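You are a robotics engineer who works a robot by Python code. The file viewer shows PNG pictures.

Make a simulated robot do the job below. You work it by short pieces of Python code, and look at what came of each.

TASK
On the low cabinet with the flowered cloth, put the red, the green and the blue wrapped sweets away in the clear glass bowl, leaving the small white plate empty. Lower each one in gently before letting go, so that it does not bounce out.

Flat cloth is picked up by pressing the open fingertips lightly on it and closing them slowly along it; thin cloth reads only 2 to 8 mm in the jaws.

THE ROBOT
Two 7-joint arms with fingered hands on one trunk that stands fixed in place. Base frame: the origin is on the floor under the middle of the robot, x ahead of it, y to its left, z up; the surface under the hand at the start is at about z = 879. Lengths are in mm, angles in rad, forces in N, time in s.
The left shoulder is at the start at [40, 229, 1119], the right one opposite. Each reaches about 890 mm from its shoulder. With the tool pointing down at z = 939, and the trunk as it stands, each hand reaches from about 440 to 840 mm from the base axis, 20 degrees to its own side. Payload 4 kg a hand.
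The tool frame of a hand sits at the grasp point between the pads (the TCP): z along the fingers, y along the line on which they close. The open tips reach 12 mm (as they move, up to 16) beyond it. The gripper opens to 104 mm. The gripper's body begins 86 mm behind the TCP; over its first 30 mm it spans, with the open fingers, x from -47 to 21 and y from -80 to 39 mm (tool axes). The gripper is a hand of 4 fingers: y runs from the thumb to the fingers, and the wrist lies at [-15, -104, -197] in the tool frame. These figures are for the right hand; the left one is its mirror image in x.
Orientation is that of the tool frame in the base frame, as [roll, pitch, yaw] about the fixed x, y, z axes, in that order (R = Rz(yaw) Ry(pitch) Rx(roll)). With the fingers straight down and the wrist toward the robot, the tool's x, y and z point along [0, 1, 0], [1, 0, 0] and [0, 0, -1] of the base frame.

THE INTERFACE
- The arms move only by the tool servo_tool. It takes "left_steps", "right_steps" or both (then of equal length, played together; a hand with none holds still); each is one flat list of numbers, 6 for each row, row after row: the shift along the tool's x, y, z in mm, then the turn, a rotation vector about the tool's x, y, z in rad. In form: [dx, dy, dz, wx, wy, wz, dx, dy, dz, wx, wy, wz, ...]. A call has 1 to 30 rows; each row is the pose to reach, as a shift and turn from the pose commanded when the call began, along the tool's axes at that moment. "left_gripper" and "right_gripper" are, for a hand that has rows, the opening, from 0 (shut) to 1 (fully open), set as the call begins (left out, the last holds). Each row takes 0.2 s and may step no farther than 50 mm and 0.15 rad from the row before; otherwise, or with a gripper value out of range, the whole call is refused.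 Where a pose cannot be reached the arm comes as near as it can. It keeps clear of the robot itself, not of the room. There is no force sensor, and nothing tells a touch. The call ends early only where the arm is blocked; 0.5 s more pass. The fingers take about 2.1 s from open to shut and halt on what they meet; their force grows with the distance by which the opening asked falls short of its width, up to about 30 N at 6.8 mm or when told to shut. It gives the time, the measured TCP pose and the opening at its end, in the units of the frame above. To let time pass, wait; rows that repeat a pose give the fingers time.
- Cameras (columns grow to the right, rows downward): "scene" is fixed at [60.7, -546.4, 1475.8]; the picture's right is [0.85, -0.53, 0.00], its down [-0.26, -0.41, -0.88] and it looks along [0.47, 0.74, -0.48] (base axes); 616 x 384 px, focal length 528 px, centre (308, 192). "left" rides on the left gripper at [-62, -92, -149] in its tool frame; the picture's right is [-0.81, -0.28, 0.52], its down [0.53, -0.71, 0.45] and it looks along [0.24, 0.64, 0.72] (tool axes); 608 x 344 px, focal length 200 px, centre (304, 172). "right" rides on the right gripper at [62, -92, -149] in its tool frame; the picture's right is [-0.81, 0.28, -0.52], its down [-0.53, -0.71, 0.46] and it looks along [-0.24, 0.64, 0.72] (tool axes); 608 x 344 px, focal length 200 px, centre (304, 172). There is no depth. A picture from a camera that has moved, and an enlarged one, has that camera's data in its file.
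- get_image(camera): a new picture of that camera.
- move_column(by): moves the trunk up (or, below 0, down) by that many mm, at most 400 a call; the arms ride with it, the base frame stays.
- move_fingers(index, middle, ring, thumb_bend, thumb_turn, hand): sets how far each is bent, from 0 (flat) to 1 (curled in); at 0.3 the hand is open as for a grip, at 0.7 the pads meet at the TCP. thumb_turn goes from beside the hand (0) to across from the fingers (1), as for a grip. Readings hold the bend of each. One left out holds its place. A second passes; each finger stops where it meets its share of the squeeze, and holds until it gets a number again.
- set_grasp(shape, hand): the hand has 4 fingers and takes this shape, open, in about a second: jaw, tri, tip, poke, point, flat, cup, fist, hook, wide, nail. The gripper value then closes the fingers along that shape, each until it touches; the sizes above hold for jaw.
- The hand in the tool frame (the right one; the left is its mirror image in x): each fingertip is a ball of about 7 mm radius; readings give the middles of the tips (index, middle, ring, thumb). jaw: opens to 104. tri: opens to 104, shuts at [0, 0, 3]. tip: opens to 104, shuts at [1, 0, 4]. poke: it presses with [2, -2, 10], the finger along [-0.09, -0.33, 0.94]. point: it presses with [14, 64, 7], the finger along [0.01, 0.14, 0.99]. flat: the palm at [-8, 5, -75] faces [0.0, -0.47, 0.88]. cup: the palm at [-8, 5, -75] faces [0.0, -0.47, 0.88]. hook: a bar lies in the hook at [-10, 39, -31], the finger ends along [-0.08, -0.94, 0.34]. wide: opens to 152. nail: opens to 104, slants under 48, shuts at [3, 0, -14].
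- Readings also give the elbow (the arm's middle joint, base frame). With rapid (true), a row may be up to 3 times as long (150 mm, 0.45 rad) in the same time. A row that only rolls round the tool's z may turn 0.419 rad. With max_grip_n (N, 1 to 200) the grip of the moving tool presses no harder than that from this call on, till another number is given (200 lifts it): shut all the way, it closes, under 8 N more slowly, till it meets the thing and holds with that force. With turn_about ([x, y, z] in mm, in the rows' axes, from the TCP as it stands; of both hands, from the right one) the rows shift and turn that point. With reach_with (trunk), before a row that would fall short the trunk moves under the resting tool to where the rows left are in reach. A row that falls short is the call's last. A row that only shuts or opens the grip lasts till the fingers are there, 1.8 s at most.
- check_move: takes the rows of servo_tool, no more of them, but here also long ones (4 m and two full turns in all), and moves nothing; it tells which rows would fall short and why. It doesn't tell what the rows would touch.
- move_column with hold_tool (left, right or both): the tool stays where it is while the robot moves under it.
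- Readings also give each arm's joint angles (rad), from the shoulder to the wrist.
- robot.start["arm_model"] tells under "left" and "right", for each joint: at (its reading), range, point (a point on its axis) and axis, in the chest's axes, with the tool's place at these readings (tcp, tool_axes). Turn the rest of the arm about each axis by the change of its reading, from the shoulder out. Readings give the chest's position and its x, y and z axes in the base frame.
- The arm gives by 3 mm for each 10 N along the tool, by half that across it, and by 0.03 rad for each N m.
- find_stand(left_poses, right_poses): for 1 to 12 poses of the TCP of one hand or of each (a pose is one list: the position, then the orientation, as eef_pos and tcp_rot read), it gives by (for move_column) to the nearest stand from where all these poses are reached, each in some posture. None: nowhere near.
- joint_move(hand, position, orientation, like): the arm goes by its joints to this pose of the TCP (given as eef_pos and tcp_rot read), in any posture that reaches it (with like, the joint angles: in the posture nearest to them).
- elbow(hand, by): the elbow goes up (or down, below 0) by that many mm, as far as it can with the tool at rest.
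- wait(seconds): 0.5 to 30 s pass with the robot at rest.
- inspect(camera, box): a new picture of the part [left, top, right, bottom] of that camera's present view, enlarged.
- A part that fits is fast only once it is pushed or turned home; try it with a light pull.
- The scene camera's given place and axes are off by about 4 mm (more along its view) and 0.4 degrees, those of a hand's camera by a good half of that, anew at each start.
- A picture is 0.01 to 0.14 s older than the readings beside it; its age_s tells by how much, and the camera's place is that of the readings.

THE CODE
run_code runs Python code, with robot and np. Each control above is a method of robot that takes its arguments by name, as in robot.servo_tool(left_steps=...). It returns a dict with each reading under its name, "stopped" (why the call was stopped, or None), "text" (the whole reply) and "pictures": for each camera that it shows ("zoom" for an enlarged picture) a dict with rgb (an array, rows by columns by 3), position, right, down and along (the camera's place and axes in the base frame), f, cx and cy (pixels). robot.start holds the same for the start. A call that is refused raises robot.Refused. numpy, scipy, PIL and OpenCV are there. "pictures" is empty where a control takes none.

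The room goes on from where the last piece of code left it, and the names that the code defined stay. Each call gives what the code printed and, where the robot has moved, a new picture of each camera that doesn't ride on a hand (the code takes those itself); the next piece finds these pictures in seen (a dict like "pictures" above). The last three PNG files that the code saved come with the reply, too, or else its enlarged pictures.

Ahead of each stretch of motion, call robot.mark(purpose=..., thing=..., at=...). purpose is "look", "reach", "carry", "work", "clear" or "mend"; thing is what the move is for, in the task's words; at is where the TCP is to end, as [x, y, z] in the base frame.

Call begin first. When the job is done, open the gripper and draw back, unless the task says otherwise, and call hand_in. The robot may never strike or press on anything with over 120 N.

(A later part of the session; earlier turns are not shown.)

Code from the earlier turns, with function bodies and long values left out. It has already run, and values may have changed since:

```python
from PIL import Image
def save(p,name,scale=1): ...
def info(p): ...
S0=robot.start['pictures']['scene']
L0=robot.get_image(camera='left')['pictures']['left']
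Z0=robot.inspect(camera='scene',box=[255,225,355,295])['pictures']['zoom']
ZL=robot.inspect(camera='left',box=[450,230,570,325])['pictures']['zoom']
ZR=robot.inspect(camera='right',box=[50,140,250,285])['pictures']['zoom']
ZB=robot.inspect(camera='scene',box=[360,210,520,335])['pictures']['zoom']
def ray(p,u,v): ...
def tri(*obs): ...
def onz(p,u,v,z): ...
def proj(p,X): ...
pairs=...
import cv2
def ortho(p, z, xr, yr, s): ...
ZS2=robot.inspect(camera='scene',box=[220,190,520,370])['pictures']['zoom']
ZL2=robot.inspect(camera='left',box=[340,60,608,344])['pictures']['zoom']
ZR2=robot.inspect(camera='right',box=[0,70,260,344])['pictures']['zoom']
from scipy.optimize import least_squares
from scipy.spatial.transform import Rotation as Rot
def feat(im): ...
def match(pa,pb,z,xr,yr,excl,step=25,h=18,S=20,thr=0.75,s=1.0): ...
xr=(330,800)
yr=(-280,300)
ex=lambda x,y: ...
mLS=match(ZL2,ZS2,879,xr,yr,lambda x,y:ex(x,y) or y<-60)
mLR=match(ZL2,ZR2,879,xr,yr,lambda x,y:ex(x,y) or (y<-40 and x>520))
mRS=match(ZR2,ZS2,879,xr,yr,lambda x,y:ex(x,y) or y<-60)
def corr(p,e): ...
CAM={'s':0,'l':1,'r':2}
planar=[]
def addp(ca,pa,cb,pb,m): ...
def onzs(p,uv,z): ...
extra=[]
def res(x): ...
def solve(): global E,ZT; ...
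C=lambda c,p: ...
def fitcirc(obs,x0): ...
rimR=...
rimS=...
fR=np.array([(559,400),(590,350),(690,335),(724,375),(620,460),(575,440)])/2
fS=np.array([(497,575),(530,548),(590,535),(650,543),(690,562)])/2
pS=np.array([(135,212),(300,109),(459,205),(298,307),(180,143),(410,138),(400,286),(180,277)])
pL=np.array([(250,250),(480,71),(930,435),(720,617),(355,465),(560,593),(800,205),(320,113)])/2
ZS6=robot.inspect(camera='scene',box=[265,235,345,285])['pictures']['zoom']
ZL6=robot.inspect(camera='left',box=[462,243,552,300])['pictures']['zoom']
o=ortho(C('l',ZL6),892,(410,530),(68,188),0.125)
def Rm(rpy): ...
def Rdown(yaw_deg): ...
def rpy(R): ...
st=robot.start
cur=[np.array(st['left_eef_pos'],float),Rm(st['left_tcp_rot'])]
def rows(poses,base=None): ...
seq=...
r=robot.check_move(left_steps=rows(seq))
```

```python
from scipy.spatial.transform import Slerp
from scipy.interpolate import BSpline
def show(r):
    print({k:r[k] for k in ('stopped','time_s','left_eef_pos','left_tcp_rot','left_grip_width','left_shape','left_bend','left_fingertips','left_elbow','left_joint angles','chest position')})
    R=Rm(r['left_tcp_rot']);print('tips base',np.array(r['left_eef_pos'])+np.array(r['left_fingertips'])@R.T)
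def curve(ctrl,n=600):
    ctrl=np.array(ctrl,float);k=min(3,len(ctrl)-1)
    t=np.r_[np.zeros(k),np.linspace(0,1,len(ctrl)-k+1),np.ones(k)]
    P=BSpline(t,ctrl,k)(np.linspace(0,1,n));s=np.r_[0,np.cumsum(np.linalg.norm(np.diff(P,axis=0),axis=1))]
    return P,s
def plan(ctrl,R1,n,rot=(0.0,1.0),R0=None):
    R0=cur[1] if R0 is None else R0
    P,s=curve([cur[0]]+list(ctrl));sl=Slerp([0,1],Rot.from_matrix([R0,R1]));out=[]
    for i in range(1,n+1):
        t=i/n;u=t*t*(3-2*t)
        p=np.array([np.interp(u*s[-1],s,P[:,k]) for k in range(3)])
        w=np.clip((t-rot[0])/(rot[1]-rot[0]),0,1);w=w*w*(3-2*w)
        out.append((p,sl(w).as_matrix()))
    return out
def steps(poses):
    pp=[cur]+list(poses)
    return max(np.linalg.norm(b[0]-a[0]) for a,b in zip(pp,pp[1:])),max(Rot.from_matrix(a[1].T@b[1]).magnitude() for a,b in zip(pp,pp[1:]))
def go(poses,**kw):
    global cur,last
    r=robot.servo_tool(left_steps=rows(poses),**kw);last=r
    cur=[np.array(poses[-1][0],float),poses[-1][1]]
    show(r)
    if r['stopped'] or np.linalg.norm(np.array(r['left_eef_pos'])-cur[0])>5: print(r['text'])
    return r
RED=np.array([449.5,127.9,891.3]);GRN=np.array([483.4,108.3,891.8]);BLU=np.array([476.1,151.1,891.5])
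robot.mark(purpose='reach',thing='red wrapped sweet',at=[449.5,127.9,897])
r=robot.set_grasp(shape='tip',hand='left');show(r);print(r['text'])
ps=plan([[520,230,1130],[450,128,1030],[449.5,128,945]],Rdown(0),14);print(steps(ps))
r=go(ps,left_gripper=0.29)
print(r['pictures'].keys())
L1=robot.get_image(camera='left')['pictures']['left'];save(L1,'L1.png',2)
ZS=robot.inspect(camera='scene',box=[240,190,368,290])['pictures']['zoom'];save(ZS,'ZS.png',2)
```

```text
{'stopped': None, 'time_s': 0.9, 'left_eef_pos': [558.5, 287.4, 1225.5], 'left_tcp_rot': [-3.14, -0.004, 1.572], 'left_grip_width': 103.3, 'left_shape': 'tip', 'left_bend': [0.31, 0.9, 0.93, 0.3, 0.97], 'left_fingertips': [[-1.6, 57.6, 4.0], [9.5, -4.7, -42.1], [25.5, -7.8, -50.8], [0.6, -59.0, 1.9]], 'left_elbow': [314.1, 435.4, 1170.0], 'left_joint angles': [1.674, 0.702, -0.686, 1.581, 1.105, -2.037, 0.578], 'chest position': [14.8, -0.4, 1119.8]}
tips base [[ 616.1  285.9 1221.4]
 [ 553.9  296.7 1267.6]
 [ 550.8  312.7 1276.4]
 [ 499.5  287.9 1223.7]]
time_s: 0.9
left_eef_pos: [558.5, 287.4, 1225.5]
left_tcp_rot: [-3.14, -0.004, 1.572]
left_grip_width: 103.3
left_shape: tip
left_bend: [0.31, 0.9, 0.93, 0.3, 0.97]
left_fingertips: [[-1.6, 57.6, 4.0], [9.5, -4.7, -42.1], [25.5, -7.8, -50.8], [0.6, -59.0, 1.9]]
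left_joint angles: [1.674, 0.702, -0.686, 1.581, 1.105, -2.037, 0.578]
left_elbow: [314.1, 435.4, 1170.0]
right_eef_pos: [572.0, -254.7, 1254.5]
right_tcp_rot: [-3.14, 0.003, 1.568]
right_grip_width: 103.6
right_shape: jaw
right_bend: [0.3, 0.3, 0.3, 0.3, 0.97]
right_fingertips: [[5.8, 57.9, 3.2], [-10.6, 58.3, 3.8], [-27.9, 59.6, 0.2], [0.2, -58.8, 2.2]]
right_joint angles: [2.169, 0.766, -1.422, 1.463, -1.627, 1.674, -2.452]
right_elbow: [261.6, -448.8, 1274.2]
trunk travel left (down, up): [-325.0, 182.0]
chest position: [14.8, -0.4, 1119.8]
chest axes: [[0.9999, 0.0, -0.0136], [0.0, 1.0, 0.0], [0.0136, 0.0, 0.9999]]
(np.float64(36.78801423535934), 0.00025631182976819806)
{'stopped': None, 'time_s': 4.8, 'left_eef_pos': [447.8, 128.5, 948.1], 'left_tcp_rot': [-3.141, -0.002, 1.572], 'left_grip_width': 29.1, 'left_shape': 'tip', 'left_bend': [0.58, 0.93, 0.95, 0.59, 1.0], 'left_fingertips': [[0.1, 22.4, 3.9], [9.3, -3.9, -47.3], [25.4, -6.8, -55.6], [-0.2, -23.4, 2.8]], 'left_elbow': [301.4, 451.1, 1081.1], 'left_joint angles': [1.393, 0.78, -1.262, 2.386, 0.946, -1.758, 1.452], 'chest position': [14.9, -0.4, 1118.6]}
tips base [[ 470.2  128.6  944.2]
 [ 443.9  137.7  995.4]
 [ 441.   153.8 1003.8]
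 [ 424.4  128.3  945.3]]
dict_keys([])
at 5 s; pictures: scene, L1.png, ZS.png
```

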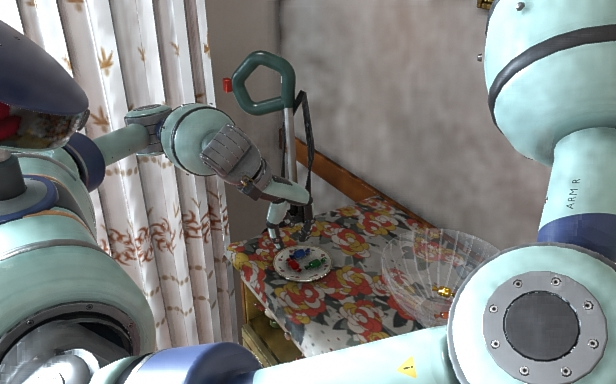

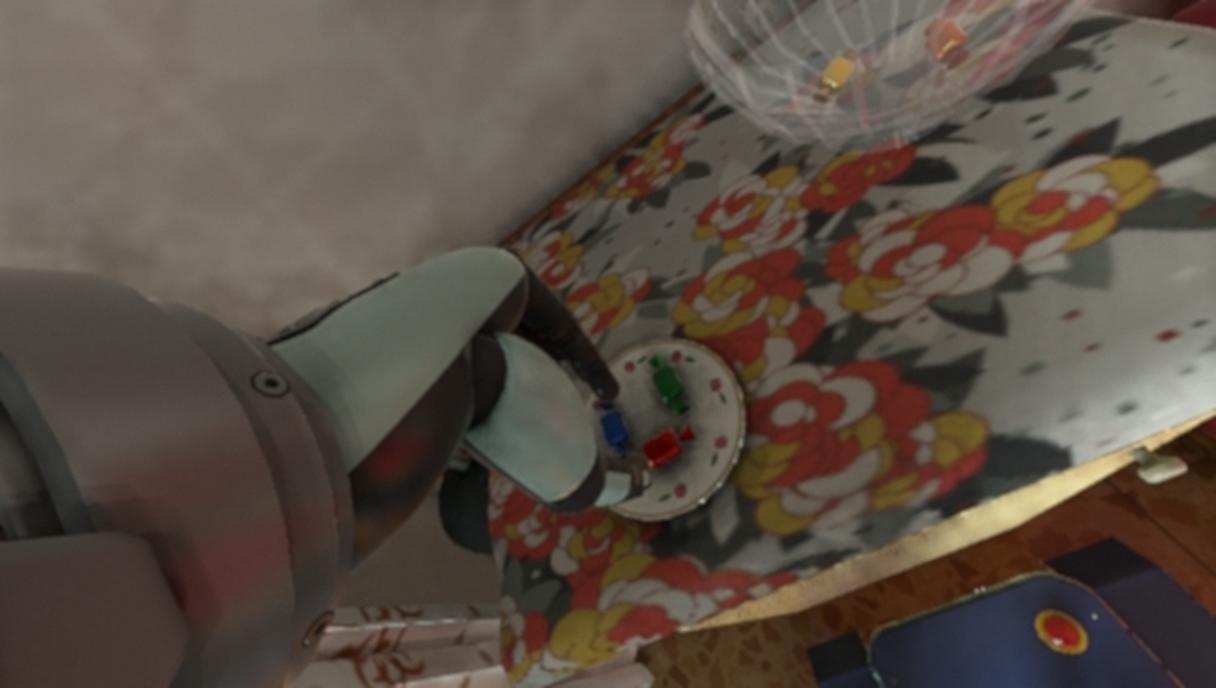

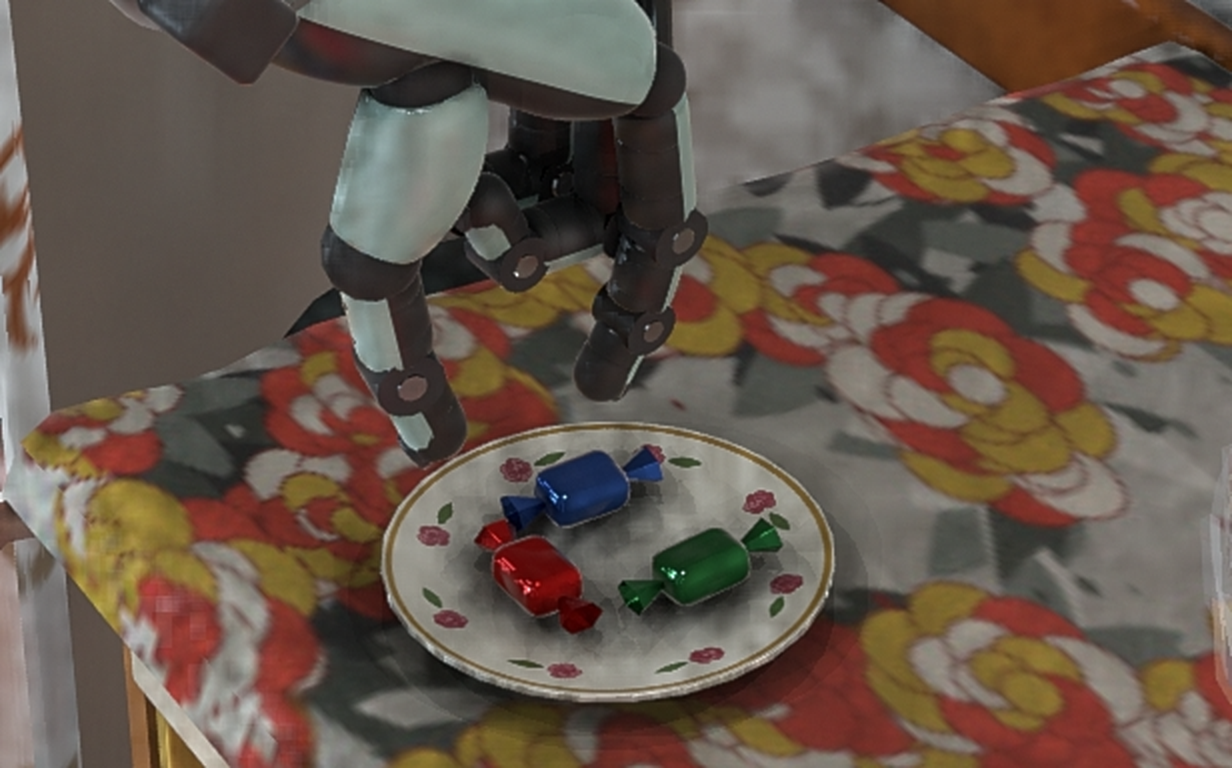

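```python
from PIL import ImageDraw
ZL1=robot.inspect(camera='left',box=[270,160,390,270])['pictures']['zoom']
L1b=robot.inspect(camera='left',box=[240,30,608,344])['pictures']['zoom']
m1=match(ZL2,L1,879,xr,yr,lambda x,y: x>700 or x<405 or y>110 or y<-190 or np.hypot(x-475,y-135)<85 or (np.hypot(x-620,y+130)<130))
m2=match(ZR2,L1,879,xr,yr,lambda x,y: x>700 or x<405 or y>110 or y<-190 or np.hypot(x-475,y-135)<85 or (np.hypot(x-620,y+100)<140))
for m in (m1,m2):
    a=np.array([k[2] for k in m]);print(len(m),np.median(a,0),a.std(0))
def tips(r): return np.array(r['left_eef_pos'])+np.array(r['left_fingertips'])@Rm(r['left_tcp_rot']).T
def overlay(c,p,pts,name,sc=2):
    q=C(c,p);im=Image.fromarray(np.asarray(p['rgb']).astype(np.uint8));im=im.resize((im.width*sc,im.height*sc),Image.LANCZOS);d=ImageDraw.Draw(im)
    for X,rad in pts:
        u,v=proj(q,X)*sc;rr=max(2,rad*sc*p['f']/((np.array(X)-q['position'])@q['along']))
        d.ellipse([u-rr,v-rr,u+rr,v+rr],outline=(0,255,255))
    im.save(name)
T=tips(last)
roses=[[513.4,128.1,887.5],[500.5,96.8,887.3],[469.5,83.8,887.4],[438.4,96.8,887.4],[425.6,128.1,887.5],[438.6,159.1,887.7]]
pts=[(T[0],7),(T[3],7),(RED,1),(GRN,1),(BLU,1)]+[(np.array(k),1) for k in roses]
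overlay('s',ZS,pts,'a.png');overlay('l',ZL1,pts,'b.png')
print(info(L1))
```

```text
36 [587.   37.    0.6  -3.1   1. ] [64.4 31.1  0.4  0.2  0. ]
30 [549.5  37.   -2.8   2.2   1. ] [84.  60.   0.3  0.7  0. ]
{'position': [354.0, 64.7, 1097.8], 'right': [-0.275, -0.8087, -0.52], 'down': [-0.7134, 0.5342, -0.4535], 'along': [0.6446, 0.2462, -0.7238], 'f': 200.0, 'cx': 304.0, 'cy': 172.0, 'age_s': 0.115, 'rgb': (344, 608, 3)}
at 5 s; pictures: a.png, b.png
```

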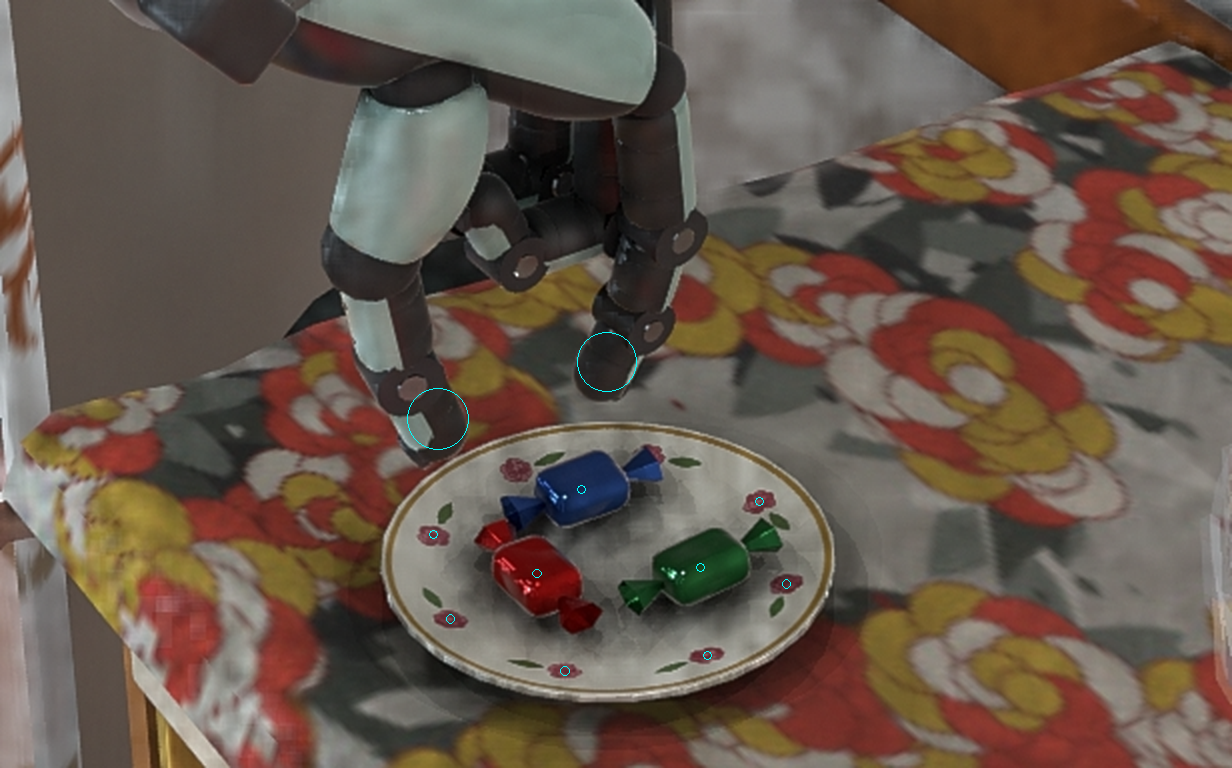

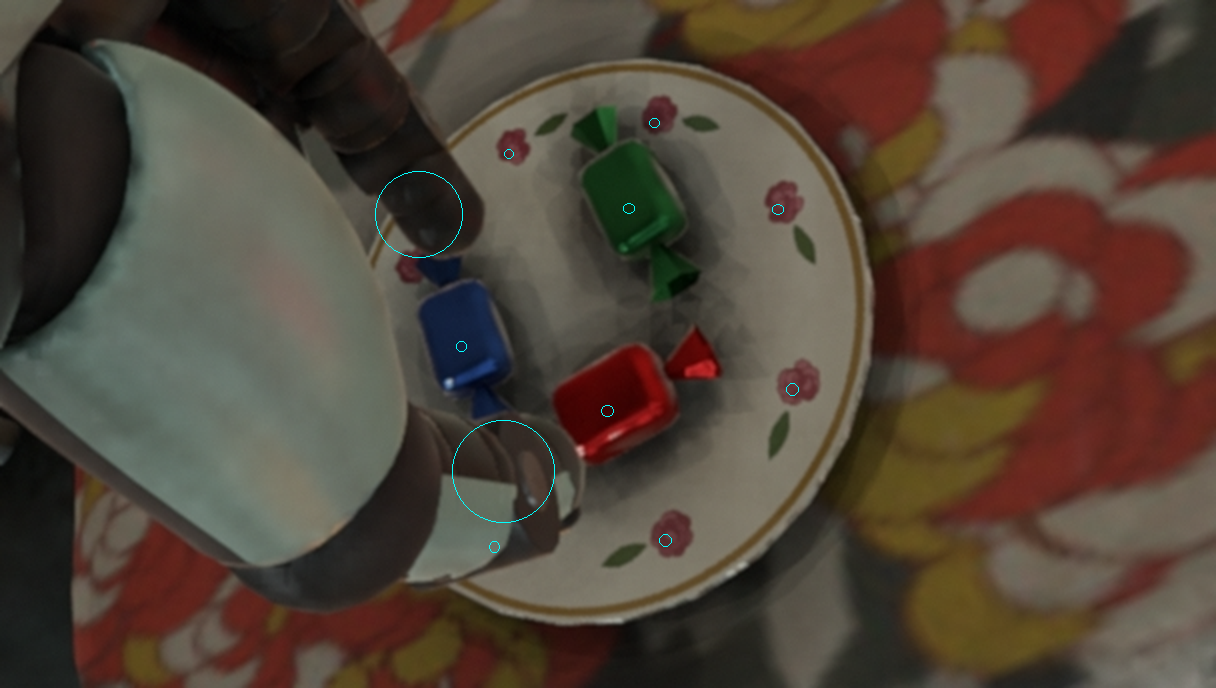

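```python
ROSE=np.array([[513.4,128.1,887.5],[500.5,96.8,887.4],[469.5,83.8,887.4],[438.4,96.8,887.4],[425.6,128.1,887.5],[438.6,159.1,887.6],[469.5,171.8,887.5],[500.6,159.1,887.6]])
def pnp(p,XYZ,uv,e0=None,extraf=None):
    e0=E[1] if e0 is None else e0
    def r(e):
        q=corr(p,e);o=[(proj(q,X)-u)/0.7 for X,u in zip(XYZ,uv)]
        o.append((e-e0)/np.array([2.5,2.5,2.5,.004,.004,.004]))
        if extraf:o.append(extraf(q))
        return np.concatenate(o)
    s=least_squares(r,e0,x_scale=[1,1,1,.002,.002,.002],loss='soft_l1');return corr(p,s.x),s.x,s.fun
uv=np.array([(513,146),(659,114),(784,201),(798,382),(671,534)])/2
Xs=onzs(C('l',ZL2),np.array([k[0] for k in m1]),ZT);us=np.array([k[1] for k in m1])
def ef(q):
    q2=dict(q);q2.update(f=L1['f'],cx=L1['cx'],cy=L1['cy']);return np.concatenate([(proj(q2,X)-u)/0.3 for X,u in zip(Xs,us)])
q1,e1,f=pnp(ZL1,ROSE[:5],uv,extraf=ef);print(e1[:3],np.degrees(e1[3:]).round(2).tolist(),f[:10], q1['position'],ZL1['position'])
print('index',*tri((q1,441/2,208/2),(C('s',ZS),604/2,371/2)),T[0])
print('thumb',*tri((q1,533/2,465/2),(C('s',ZS),435/2,433/2)),T[3])
print('red',*tri((q1,615/2,403/2),(C('s',ZS),537/2,574/2)))
print(proj(ZL1,T[0])*2,proj(ZL1,T[3])*2)
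r=robot.inspect(camera='scene',box=[262,220,326,260]);ZSt=r['pictures']['zoom'];print(r['left_eef_pos'],r['left_fingertips'])
a=np.asarray(ZSt['rgb']).astype(float);a=(255*(a/255)**0.6).astype(np.uint8);Image.fromarray(a).resize((1232,768),Image.LANCZOS).save('a.png')
a=np.asarray(ZL1['rgb']).astype(float);a=(255*(a/255)**0.55).astype(np.uint8);Image.fromarray(a).resize((1216,688),Image.LANCZOS).save('b.png')
```

```text
[-0.  -0.2  1.1] [-0.08, -0.05, -0.12] [-0.4  0.2  0.2  0.3 -0.   0.1  0.5 -0.1  0.  -0. ] [ 354.9   64.9 1097.1] [ 354.    64.7 1097.8]
index [467.6 125.8 944.2] [0.0, 0.0] [470.2 128.6 944.2]
thumb [422.5 125.6 943.9] [0.6, 0.6] [424.4 128.3 945.3]
red [449.1 127.3 891.7] [0.0, 0.0]
[422.  204.7] [507.6 461. ]
Traceback (most recent call last):
  File "code10", line 20, in <module>
    r=robot.inspect(camera='scene',box=[262,220,326,260]);ZSt=r['pictures']['zoom'];print(r['left_eef_pos'],r['left_fingertips'])
                                                                                          ~^^^^^^^^^^^^^^^^
KeyError: 'left_eef_pos'
at 5 s; pictures: 022_zoom.png
```

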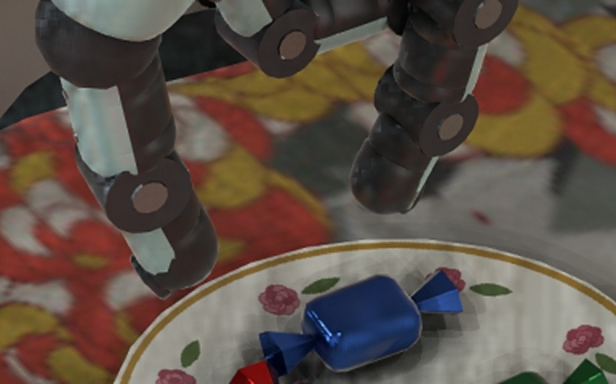

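```python
# silhouettes of green (2x px of ZS6, ZL1, ZL6)
gS=np.array([(675,440),(680,420),(730,388),(795,364),(815,368),(855,398),(869,430),(867,458),(850,473),(800,497),(745,519),(728,516),(700,498)])/2
gL6=np.array([(502,165),(520,145),(590,120),(615,124),(680,185),(735,245),(738,270),(715,286),(645,306),(610,298),(550,232),(508,183)])/2
gL1=np.array([(580,178),(586,163),(632,139),(650,147),(670,180),(687,215),(682,232),(632,259),(615,250),(595,215)])/2
from scipy.spatial import ConvexHull
dirs=Rot.random(1500,random_state=0).apply([0,0,1.])
def sil(p,x):
    c=x[:3];h=x[3:6];rr=x[6]
    P=c+np.sign(dirs)*(h-rr)+dirs*rr
    r=P-p['position'];d=r@p['along'];uv=np.c_[p['cx']+p['f']*(r@p['right'])/d,p['cy']+p['f']*(r@p['down'])/d]
    return ConvexHull(uv).equations,d.mean()/p['f']
def rs(x):
    o=[]
    for p,uv in ((C('s',ZS6),gS),(C('l',ZL6),gL6),(q1,gL1)):
        eq,s=sil(p,x);o.append((uv@eq[:,:2].T+eq[:,2]).max(1)*s)
    return np.concatenate(o)
s=least_squares(rs,[483.4,108.3,892,11,8,5.5,3],diff_step=None,loss='soft_l1');print(np.round(s.x,2).tolist(),s.fun)
a=np.asarray(ZL1['rgb']).astype(float);a=(255*(a/255)**0.55).astype(np.uint8);Image.fromarray(a).resize((1216,688),Image.LANCZOS).save('b.png')
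a=np.asarray(ZSt['rgb']).astype(float);a=(255*(a/255)**0.6).astype(np.uint8);Image.fromarray(a).resize((1232,768),Image.LANCZOS).save('a.png')
```

```text
[483.58, 108.35, 892.15, 11.06, 7.86, 5.77, 4.73] [-0.3 -0.4  0.   0.  -0.2  0.2  0.1  0.1 -0.5 -0.1  0.1 -0.1  0.3  0.2
 -0.4 -0.3 -0.1 -0.2 -0.1  0.2  0.1  0.   0.5  0.2  0.1  0.2  0.3  0.2
  0.1  0.2  0.3 -0.1 -0.3 -0.4 -0.2]
at 5 s; pictures: b.png, a.png
```

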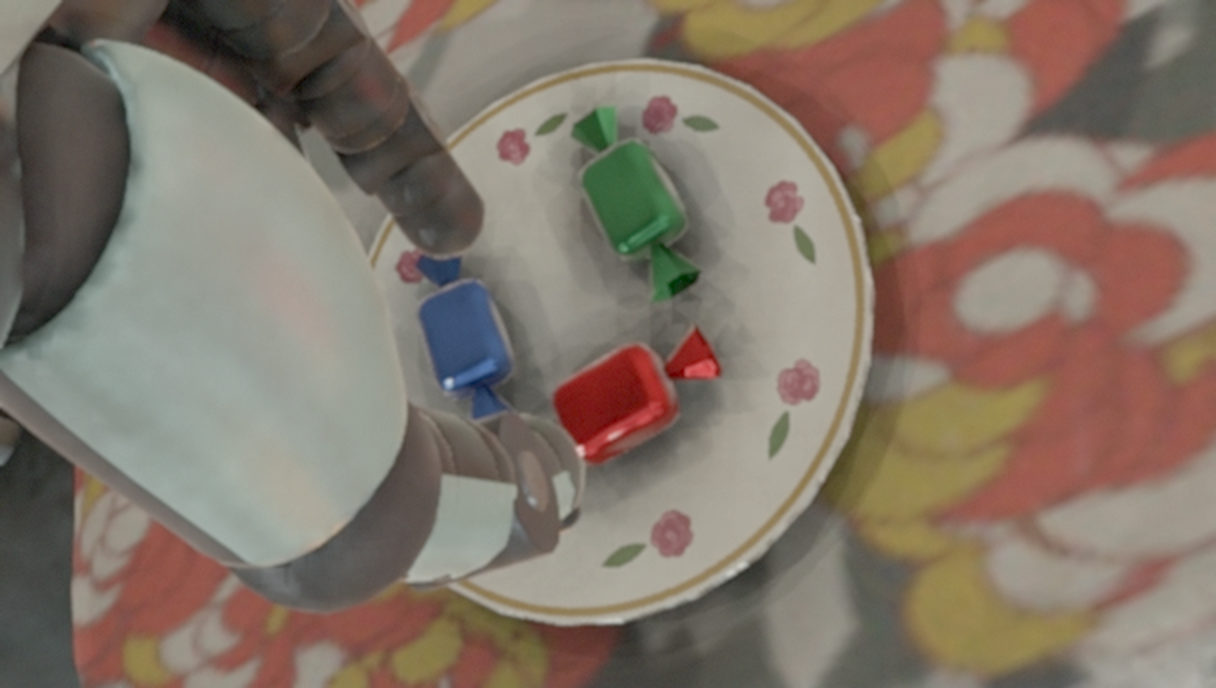

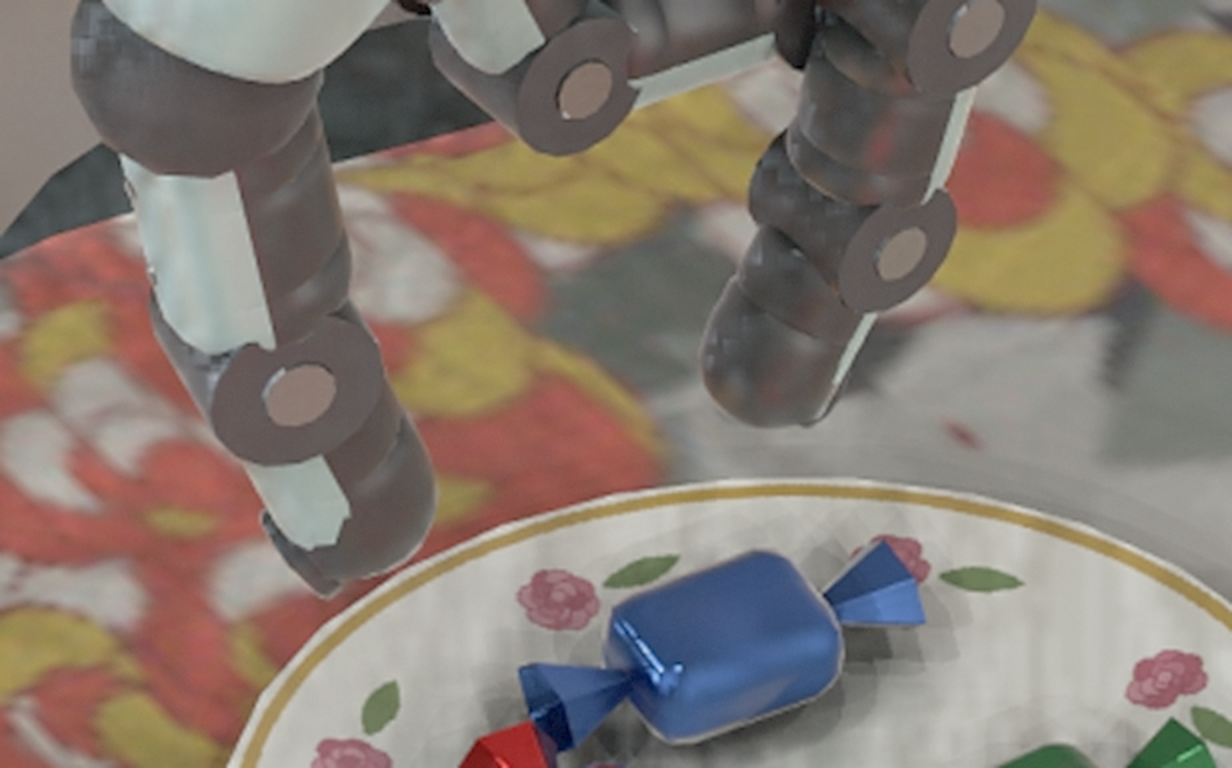

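```python
def bright(p,name,g=0.7,sc=2):
    a=np.asarray(p['rgb']).astype(float);a=(255*(a/255)**g).astype(np.uint8);im=Image.fromarray(a);im.resize((im.width*sc,im.height*sc),Image.LANCZOS).save(name)
def look(sbox=[262,225,346,290],lbox=[270,160,390,270]):
    global ZS,ZLx
    ZS=robot.inspect(camera='scene',box=sbox)['pictures']['zoom'];bright(ZS,'a.png')
    ZLx=robot.inspect(camera='left',box=lbox)['pictures']['zoom'];bright(ZLx,'b.png',0.6)
ps=plan([[453.5,129.8,925],[453.5,129.8,895.7]],Rdown(0),6);print(steps(ps))
r=go(ps,left_gripper=0.25)
look()
```

```text
(np.float64(11.936743485876859), 3.330669381365583e-16)
{'stopped': None, 'time_s': 6.5, 'left_eef_pos': [452.3, 130.7, 899.7], 'left_tcp_rot': [-3.141, -0.002, 1.572], 'left_grip_width': 26.2, 'left_shape': 'tip', 'left_bend': [0.6, 0.93, 0.95, 0.6, 1.0], 'left_fingertips': [[-0.2, 19.8, 3.6], [9.3, -3.9, -47.3], [25.4, -6.8, -55.6], [0.0, -20.1, 3.7]], 'left_elbow': [293.2, 457.0, 1051.1], 'left_joint angles': [1.29, 0.798, -1.33, 2.368, 0.798, -1.682, 1.445], 'chest position': [14.4, -0.6, 1118.7]}
tips base [[472.1 130.5 896.1]
 [448.4 139.9 947. ]
 [445.5 156.  955.4]
 [432.2 130.7 896. ]]
at 6 s; pictures: scene, a.png, b.png
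```

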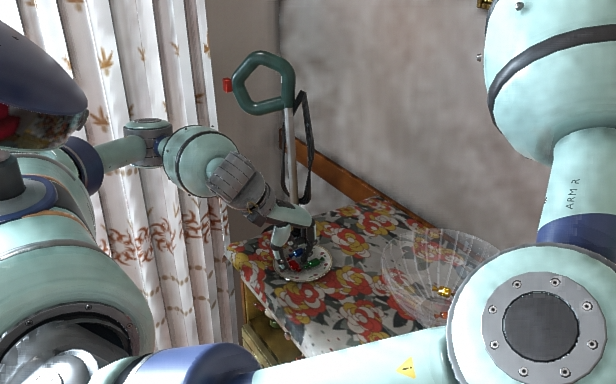

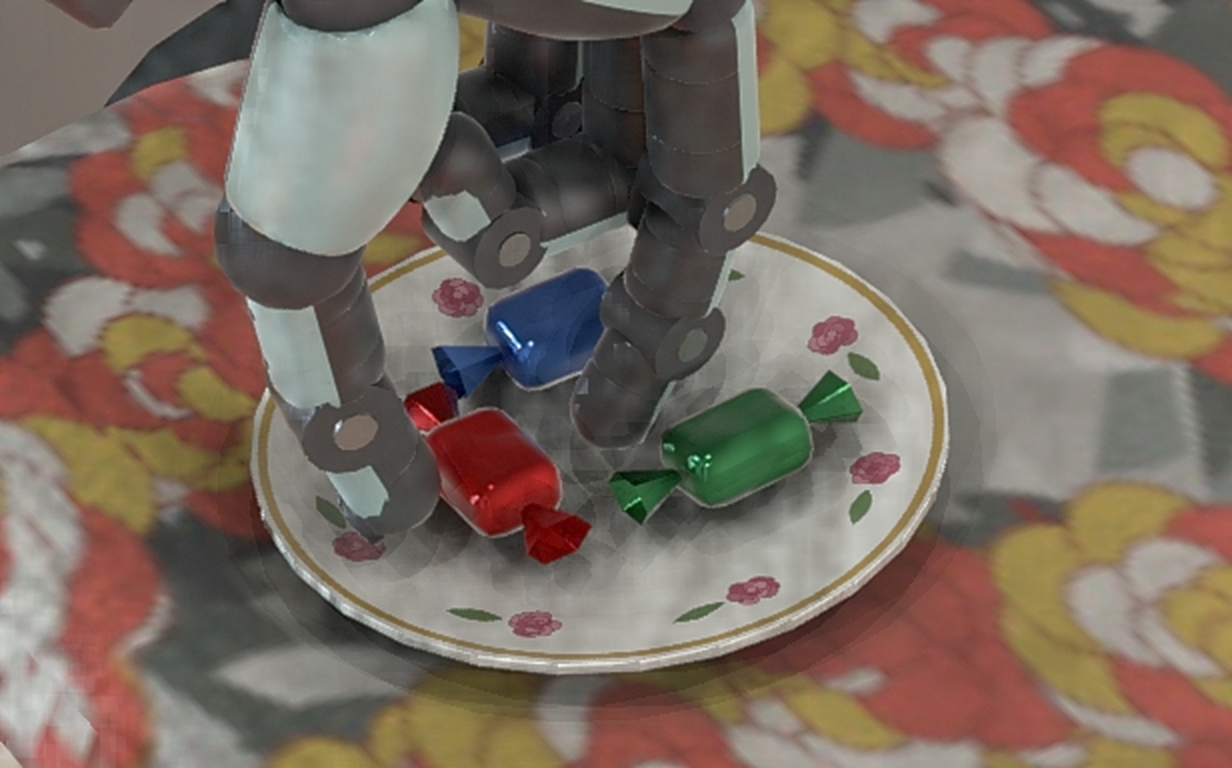

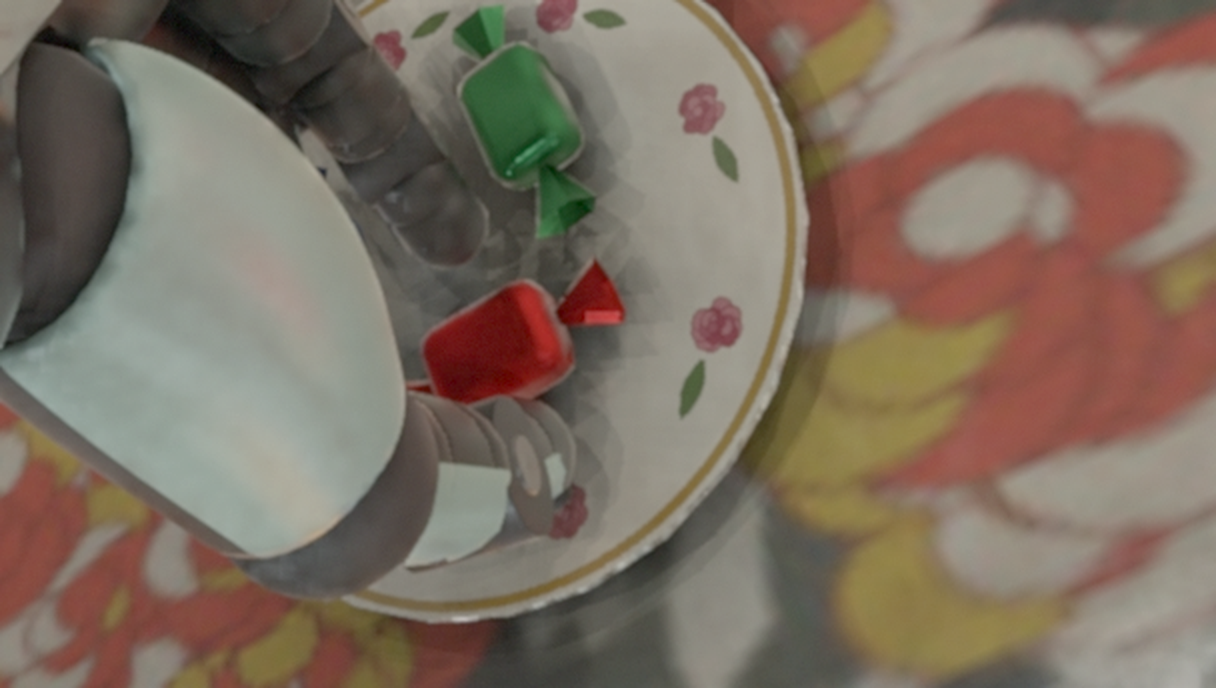

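```python
uv=np.array([(386,50),(556,12),(702,109),(717,324)])/2
q2,e2,f=pnp(ZLx,ROSE[:4],uv,e0=e1);print(e2[:3],f[:8])
print('index',*tri((q2,444/2,222/2),(C('s',ZS),614/2,407/2)))
print('thumb',*tri((q2,524/2,450/2),(C('s',ZS),394/2,488/2)))
print('red',*tri((q2,498/2,347/2),(C('s',ZS),492/2,472/2)))
print([proj(C('s',ZS),k)*2 for k in ROSE[:4]])
```

```text
[-0.3 -0.7  6.1] [ 0.8  4.4  1.3 -1.1 -0.2 -2.4 -2.6  0.9]
index [469.4 124.7 897.1] [0.1, 0.1]
thumb [430.4 124.5 897.8] [0.7, 0.7]
red [447.6 124.4 894. ] [0.6, 0.6]
[array([836.1, 357.5]), array([878.1, 484.1]), array([756.5, 594.6]), array([537.2, 618.3])]
at 6 s; pictures: none, as the robot has not moved
```

```python
def camfix(pw,e0,excl,ref=None):
    # pose of a wide left picture from cloth features
    ref=ref or C('l',ZL2)
    m=match(ref,corr(pw,e0),ZT,xr,yr,excl,step=15,h=14,S=10)
    Xs=np.array([[k[2][0],k[2][1],ZT] for k in m]);us=np.array([k[1] for k in m])
    q,e,f=pnp(pw,Xs,us,e0=e0);print('n',len(m),'med',np.median(np.abs(f)),e[:3],np.degrees(e[3:]).round(2).tolist());return e
L2=robot.get_image(camera='left')['pictures']['left'];save(L2,'c.png',2)
exl=lambda x,y: x>680 or x<405 or y>100 or y<-150 or np.hypot(x-475,y-135)<80 or (np.hypot(x-620,y+130)<140)
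e2=camfix(L2,e1,exl);q2=corr(ZLx,e2);s_=C('s',ZS)
for k,a,b in [('a',(386,50),(833,335)),('b',(556,12),(875,467)),('c',(702,109),(753,590)),('d',(717,324),(534,624)),('e',(563,512),(358,546)),('index',(444,222),(614,407)),('thumb',(524,450),(394,488)),('red',(498,347),(492,472)),('green',(521,115),(737,448))]:
    print(k,*tri((q2,a[0]/2,a[1]/2),(s_,b[0]/2,b[1]/2)))
print(onz(s_,375/2,546/2,886.5), onz(s_,375/2,546/2,888))
Zc=robot.inspect(camera='scene',box=[272,245,316,280])['pictures']['zoom'];bright(Zc,'a.png')
```

```text
n 96 med 0.1668803249614318 [ 0.1 -1.  -1.3] [0.03, -0.01, 0.02]
a [512.7 128.  892.3] [0.1, 0.1]
b [500.   97.2 890.4] [0.2, 0.2]
c [468.8  83.8 888.5] [0.1, 0.1]
d [437.8  96.7 886.7] [0.0, 0.0]
e [424.8 128.  886.4] [0.1, 0.1]
index [471.1 127.1 895.3] [0.2, 0.2]
thumb [431.  126.8 895.8] [0.1, 0.1]
red [448.7 126.8 891.9] [0.4, 0.4]
green [482.2 109.  894.1] [0.0, 0.0]
[427.1 126.4 886.5] [426.1 124.7 888. ]
at 6 s; pictures: c.png, a.png
```

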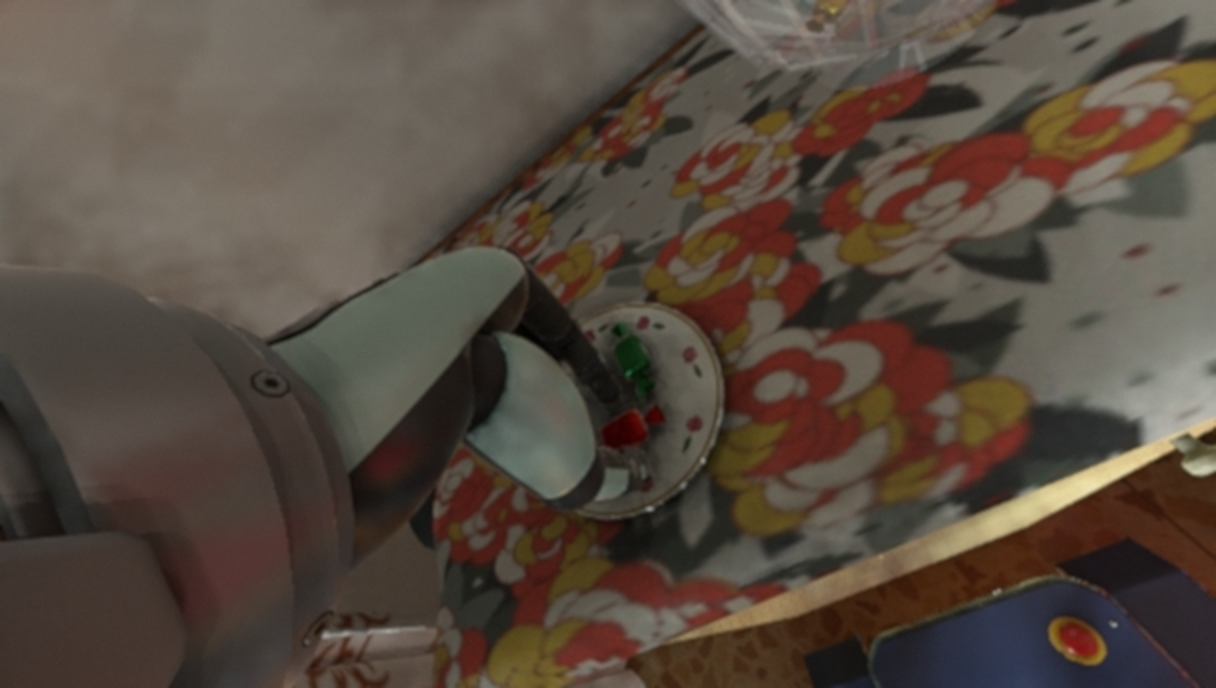

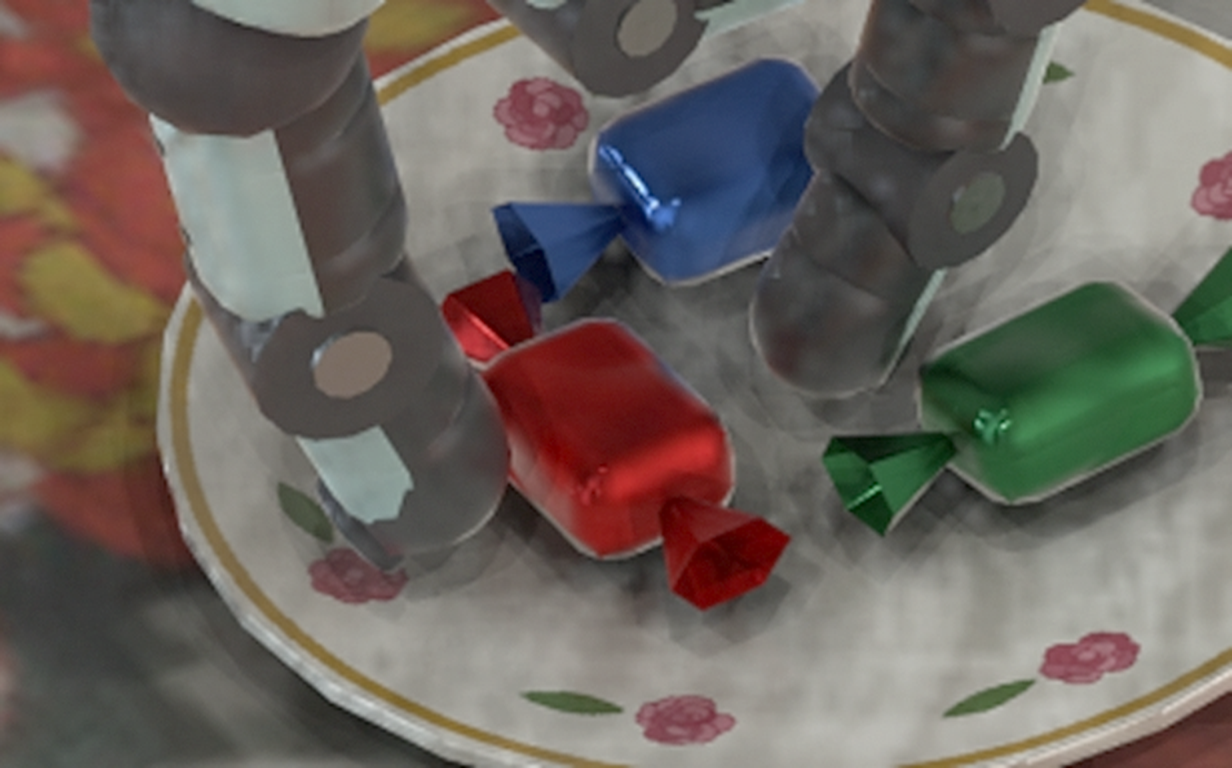

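```python
p=cur[0]+np.array([-1.5,0.2,0.8])
r=go([(p,cur[1])]*4,left_gripper=0.0,max_grip_n=5)
look()
```

```text
{'stopped': None, 'time_s': 7.8, 'left_eef_pos': [452.2, 131.3, 899.2], 'left_tcp_rot': [-3.14, -0.002, 1.572], 'left_grip_width': 12.9, 'left_shape': 'tip', 'left_bend': [0.65, 0.95, 0.97, 0.64, 1.0], 'left_fingertips': [[-0.7, 12.0, 3.6], [9.0, -4.4, -50.2], [25.0, -6.9, -59.3], [-0.7, -13.6, 2.4]], 'left_elbow': [292.4, 454.8, 1050.8], 'left_joint angles': [1.288, 0.799, -1.33, 2.374, 0.796, -1.686, 1.447], 'chest position': [15.0, -0.5, 1118.6]}
tips base [[464.2 130.6 895.6]
 [447.9 140.2 949.4]
 [445.4 156.2 958.6]
 [438.6 130.6 896.8]]
at 8 s; pictures: scene, a.png, b.png
```

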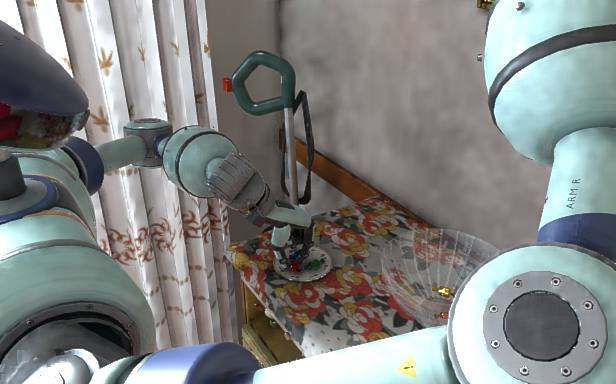

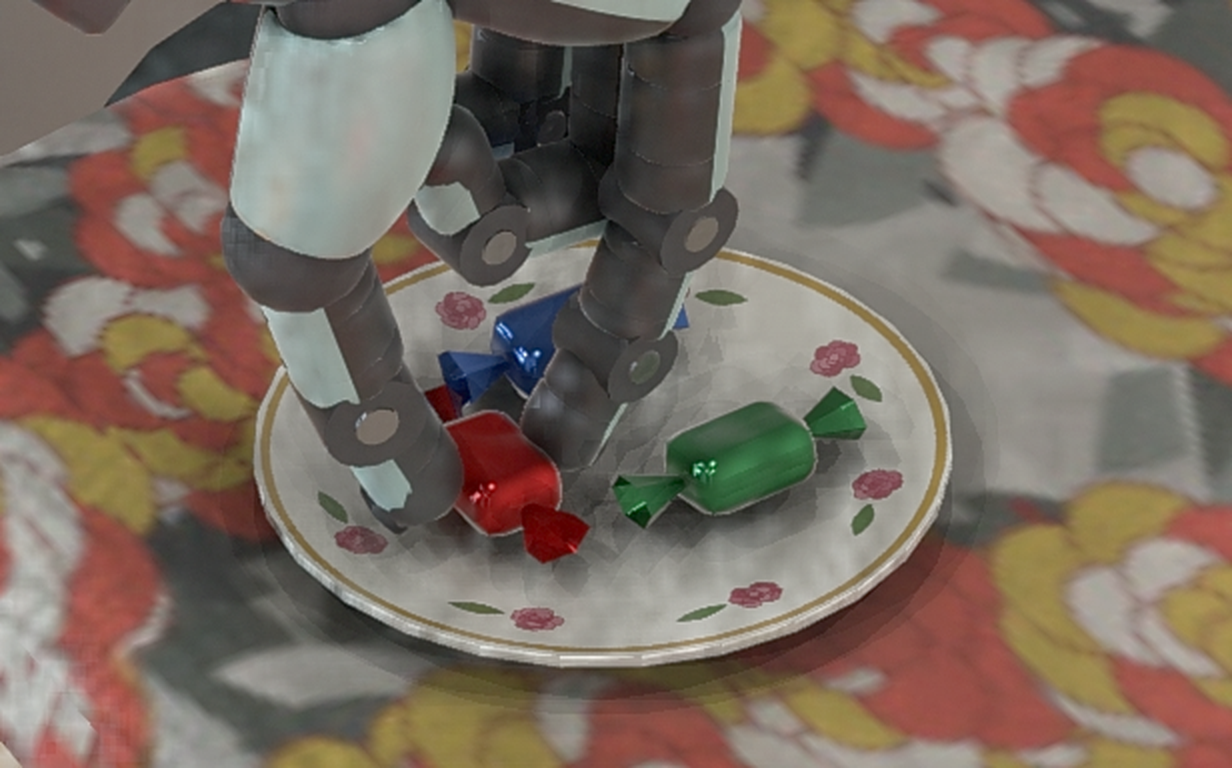

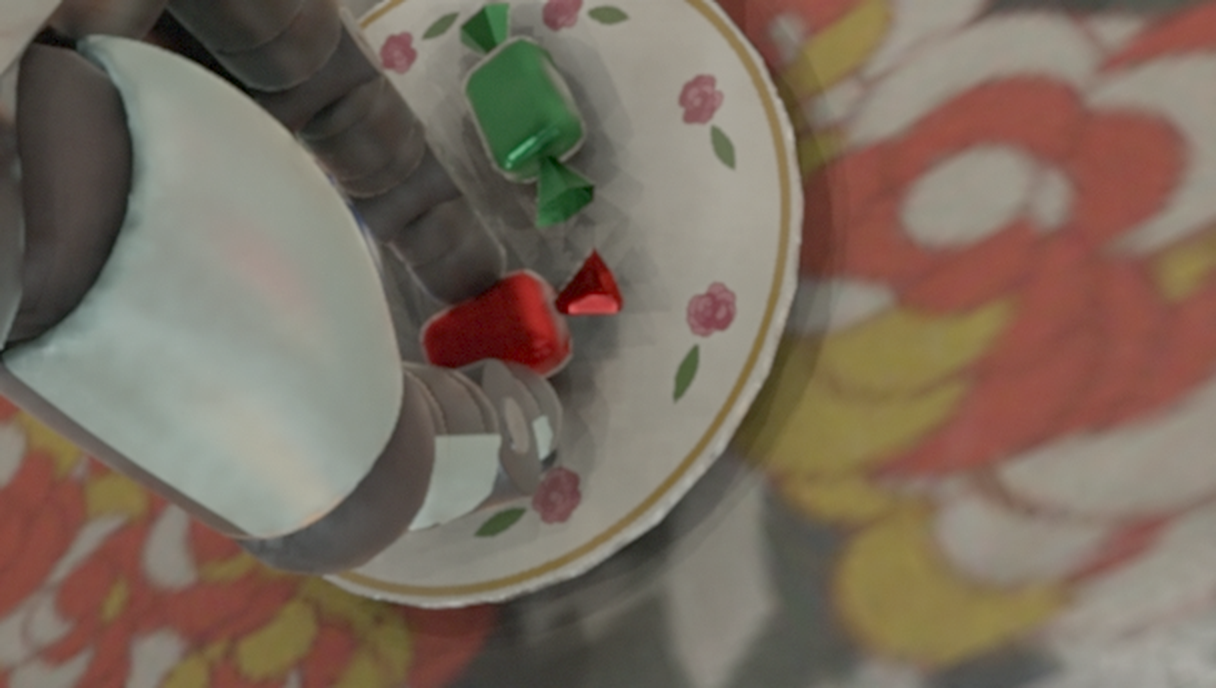

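```python
robot.mark(purpose='carry',thing='red wrapped sweet',at=[586,-100,912])
p=cur[0].copy()
r=go([(p+[0,0,d],cur[1]) for d in (3,9,17,26,34,40)])
look([258,205,350,285])
```

```text
{'stopped': None, 'time_s': 9.4, 'left_eef_pos': [450.9, 132.0, 938.4], 'left_tcp_rot': [-3.14, -0.004, 1.572], 'left_grip_width': 10.6, 'left_shape': 'tip', 'left_bend': [0.65, 0.99, 1.0, 0.65, 1.0], 'left_fingertips': [[-0.7, 12.0, 3.6], [8.9, -1.9, -56.3], [24.1, -4.6, -63.9], [-0.7, -13.6, 2.4]], 'left_elbow': [298.3, 454.5, 1076.0], 'left_joint angles': [1.365, 0.794, -1.276, 2.377, 0.908, -1.731, 1.438], 'chest position': [15.1, 1.2, 1121.0]}
tips base [[ 462.9  131.3  934.8]
 [ 449.1  140.7  994.7]
 [ 446.4  155.8 1002.4]
 [ 437.3  131.3  936. ]]
at 9 s; pictures: scene, a.png, b.png
```

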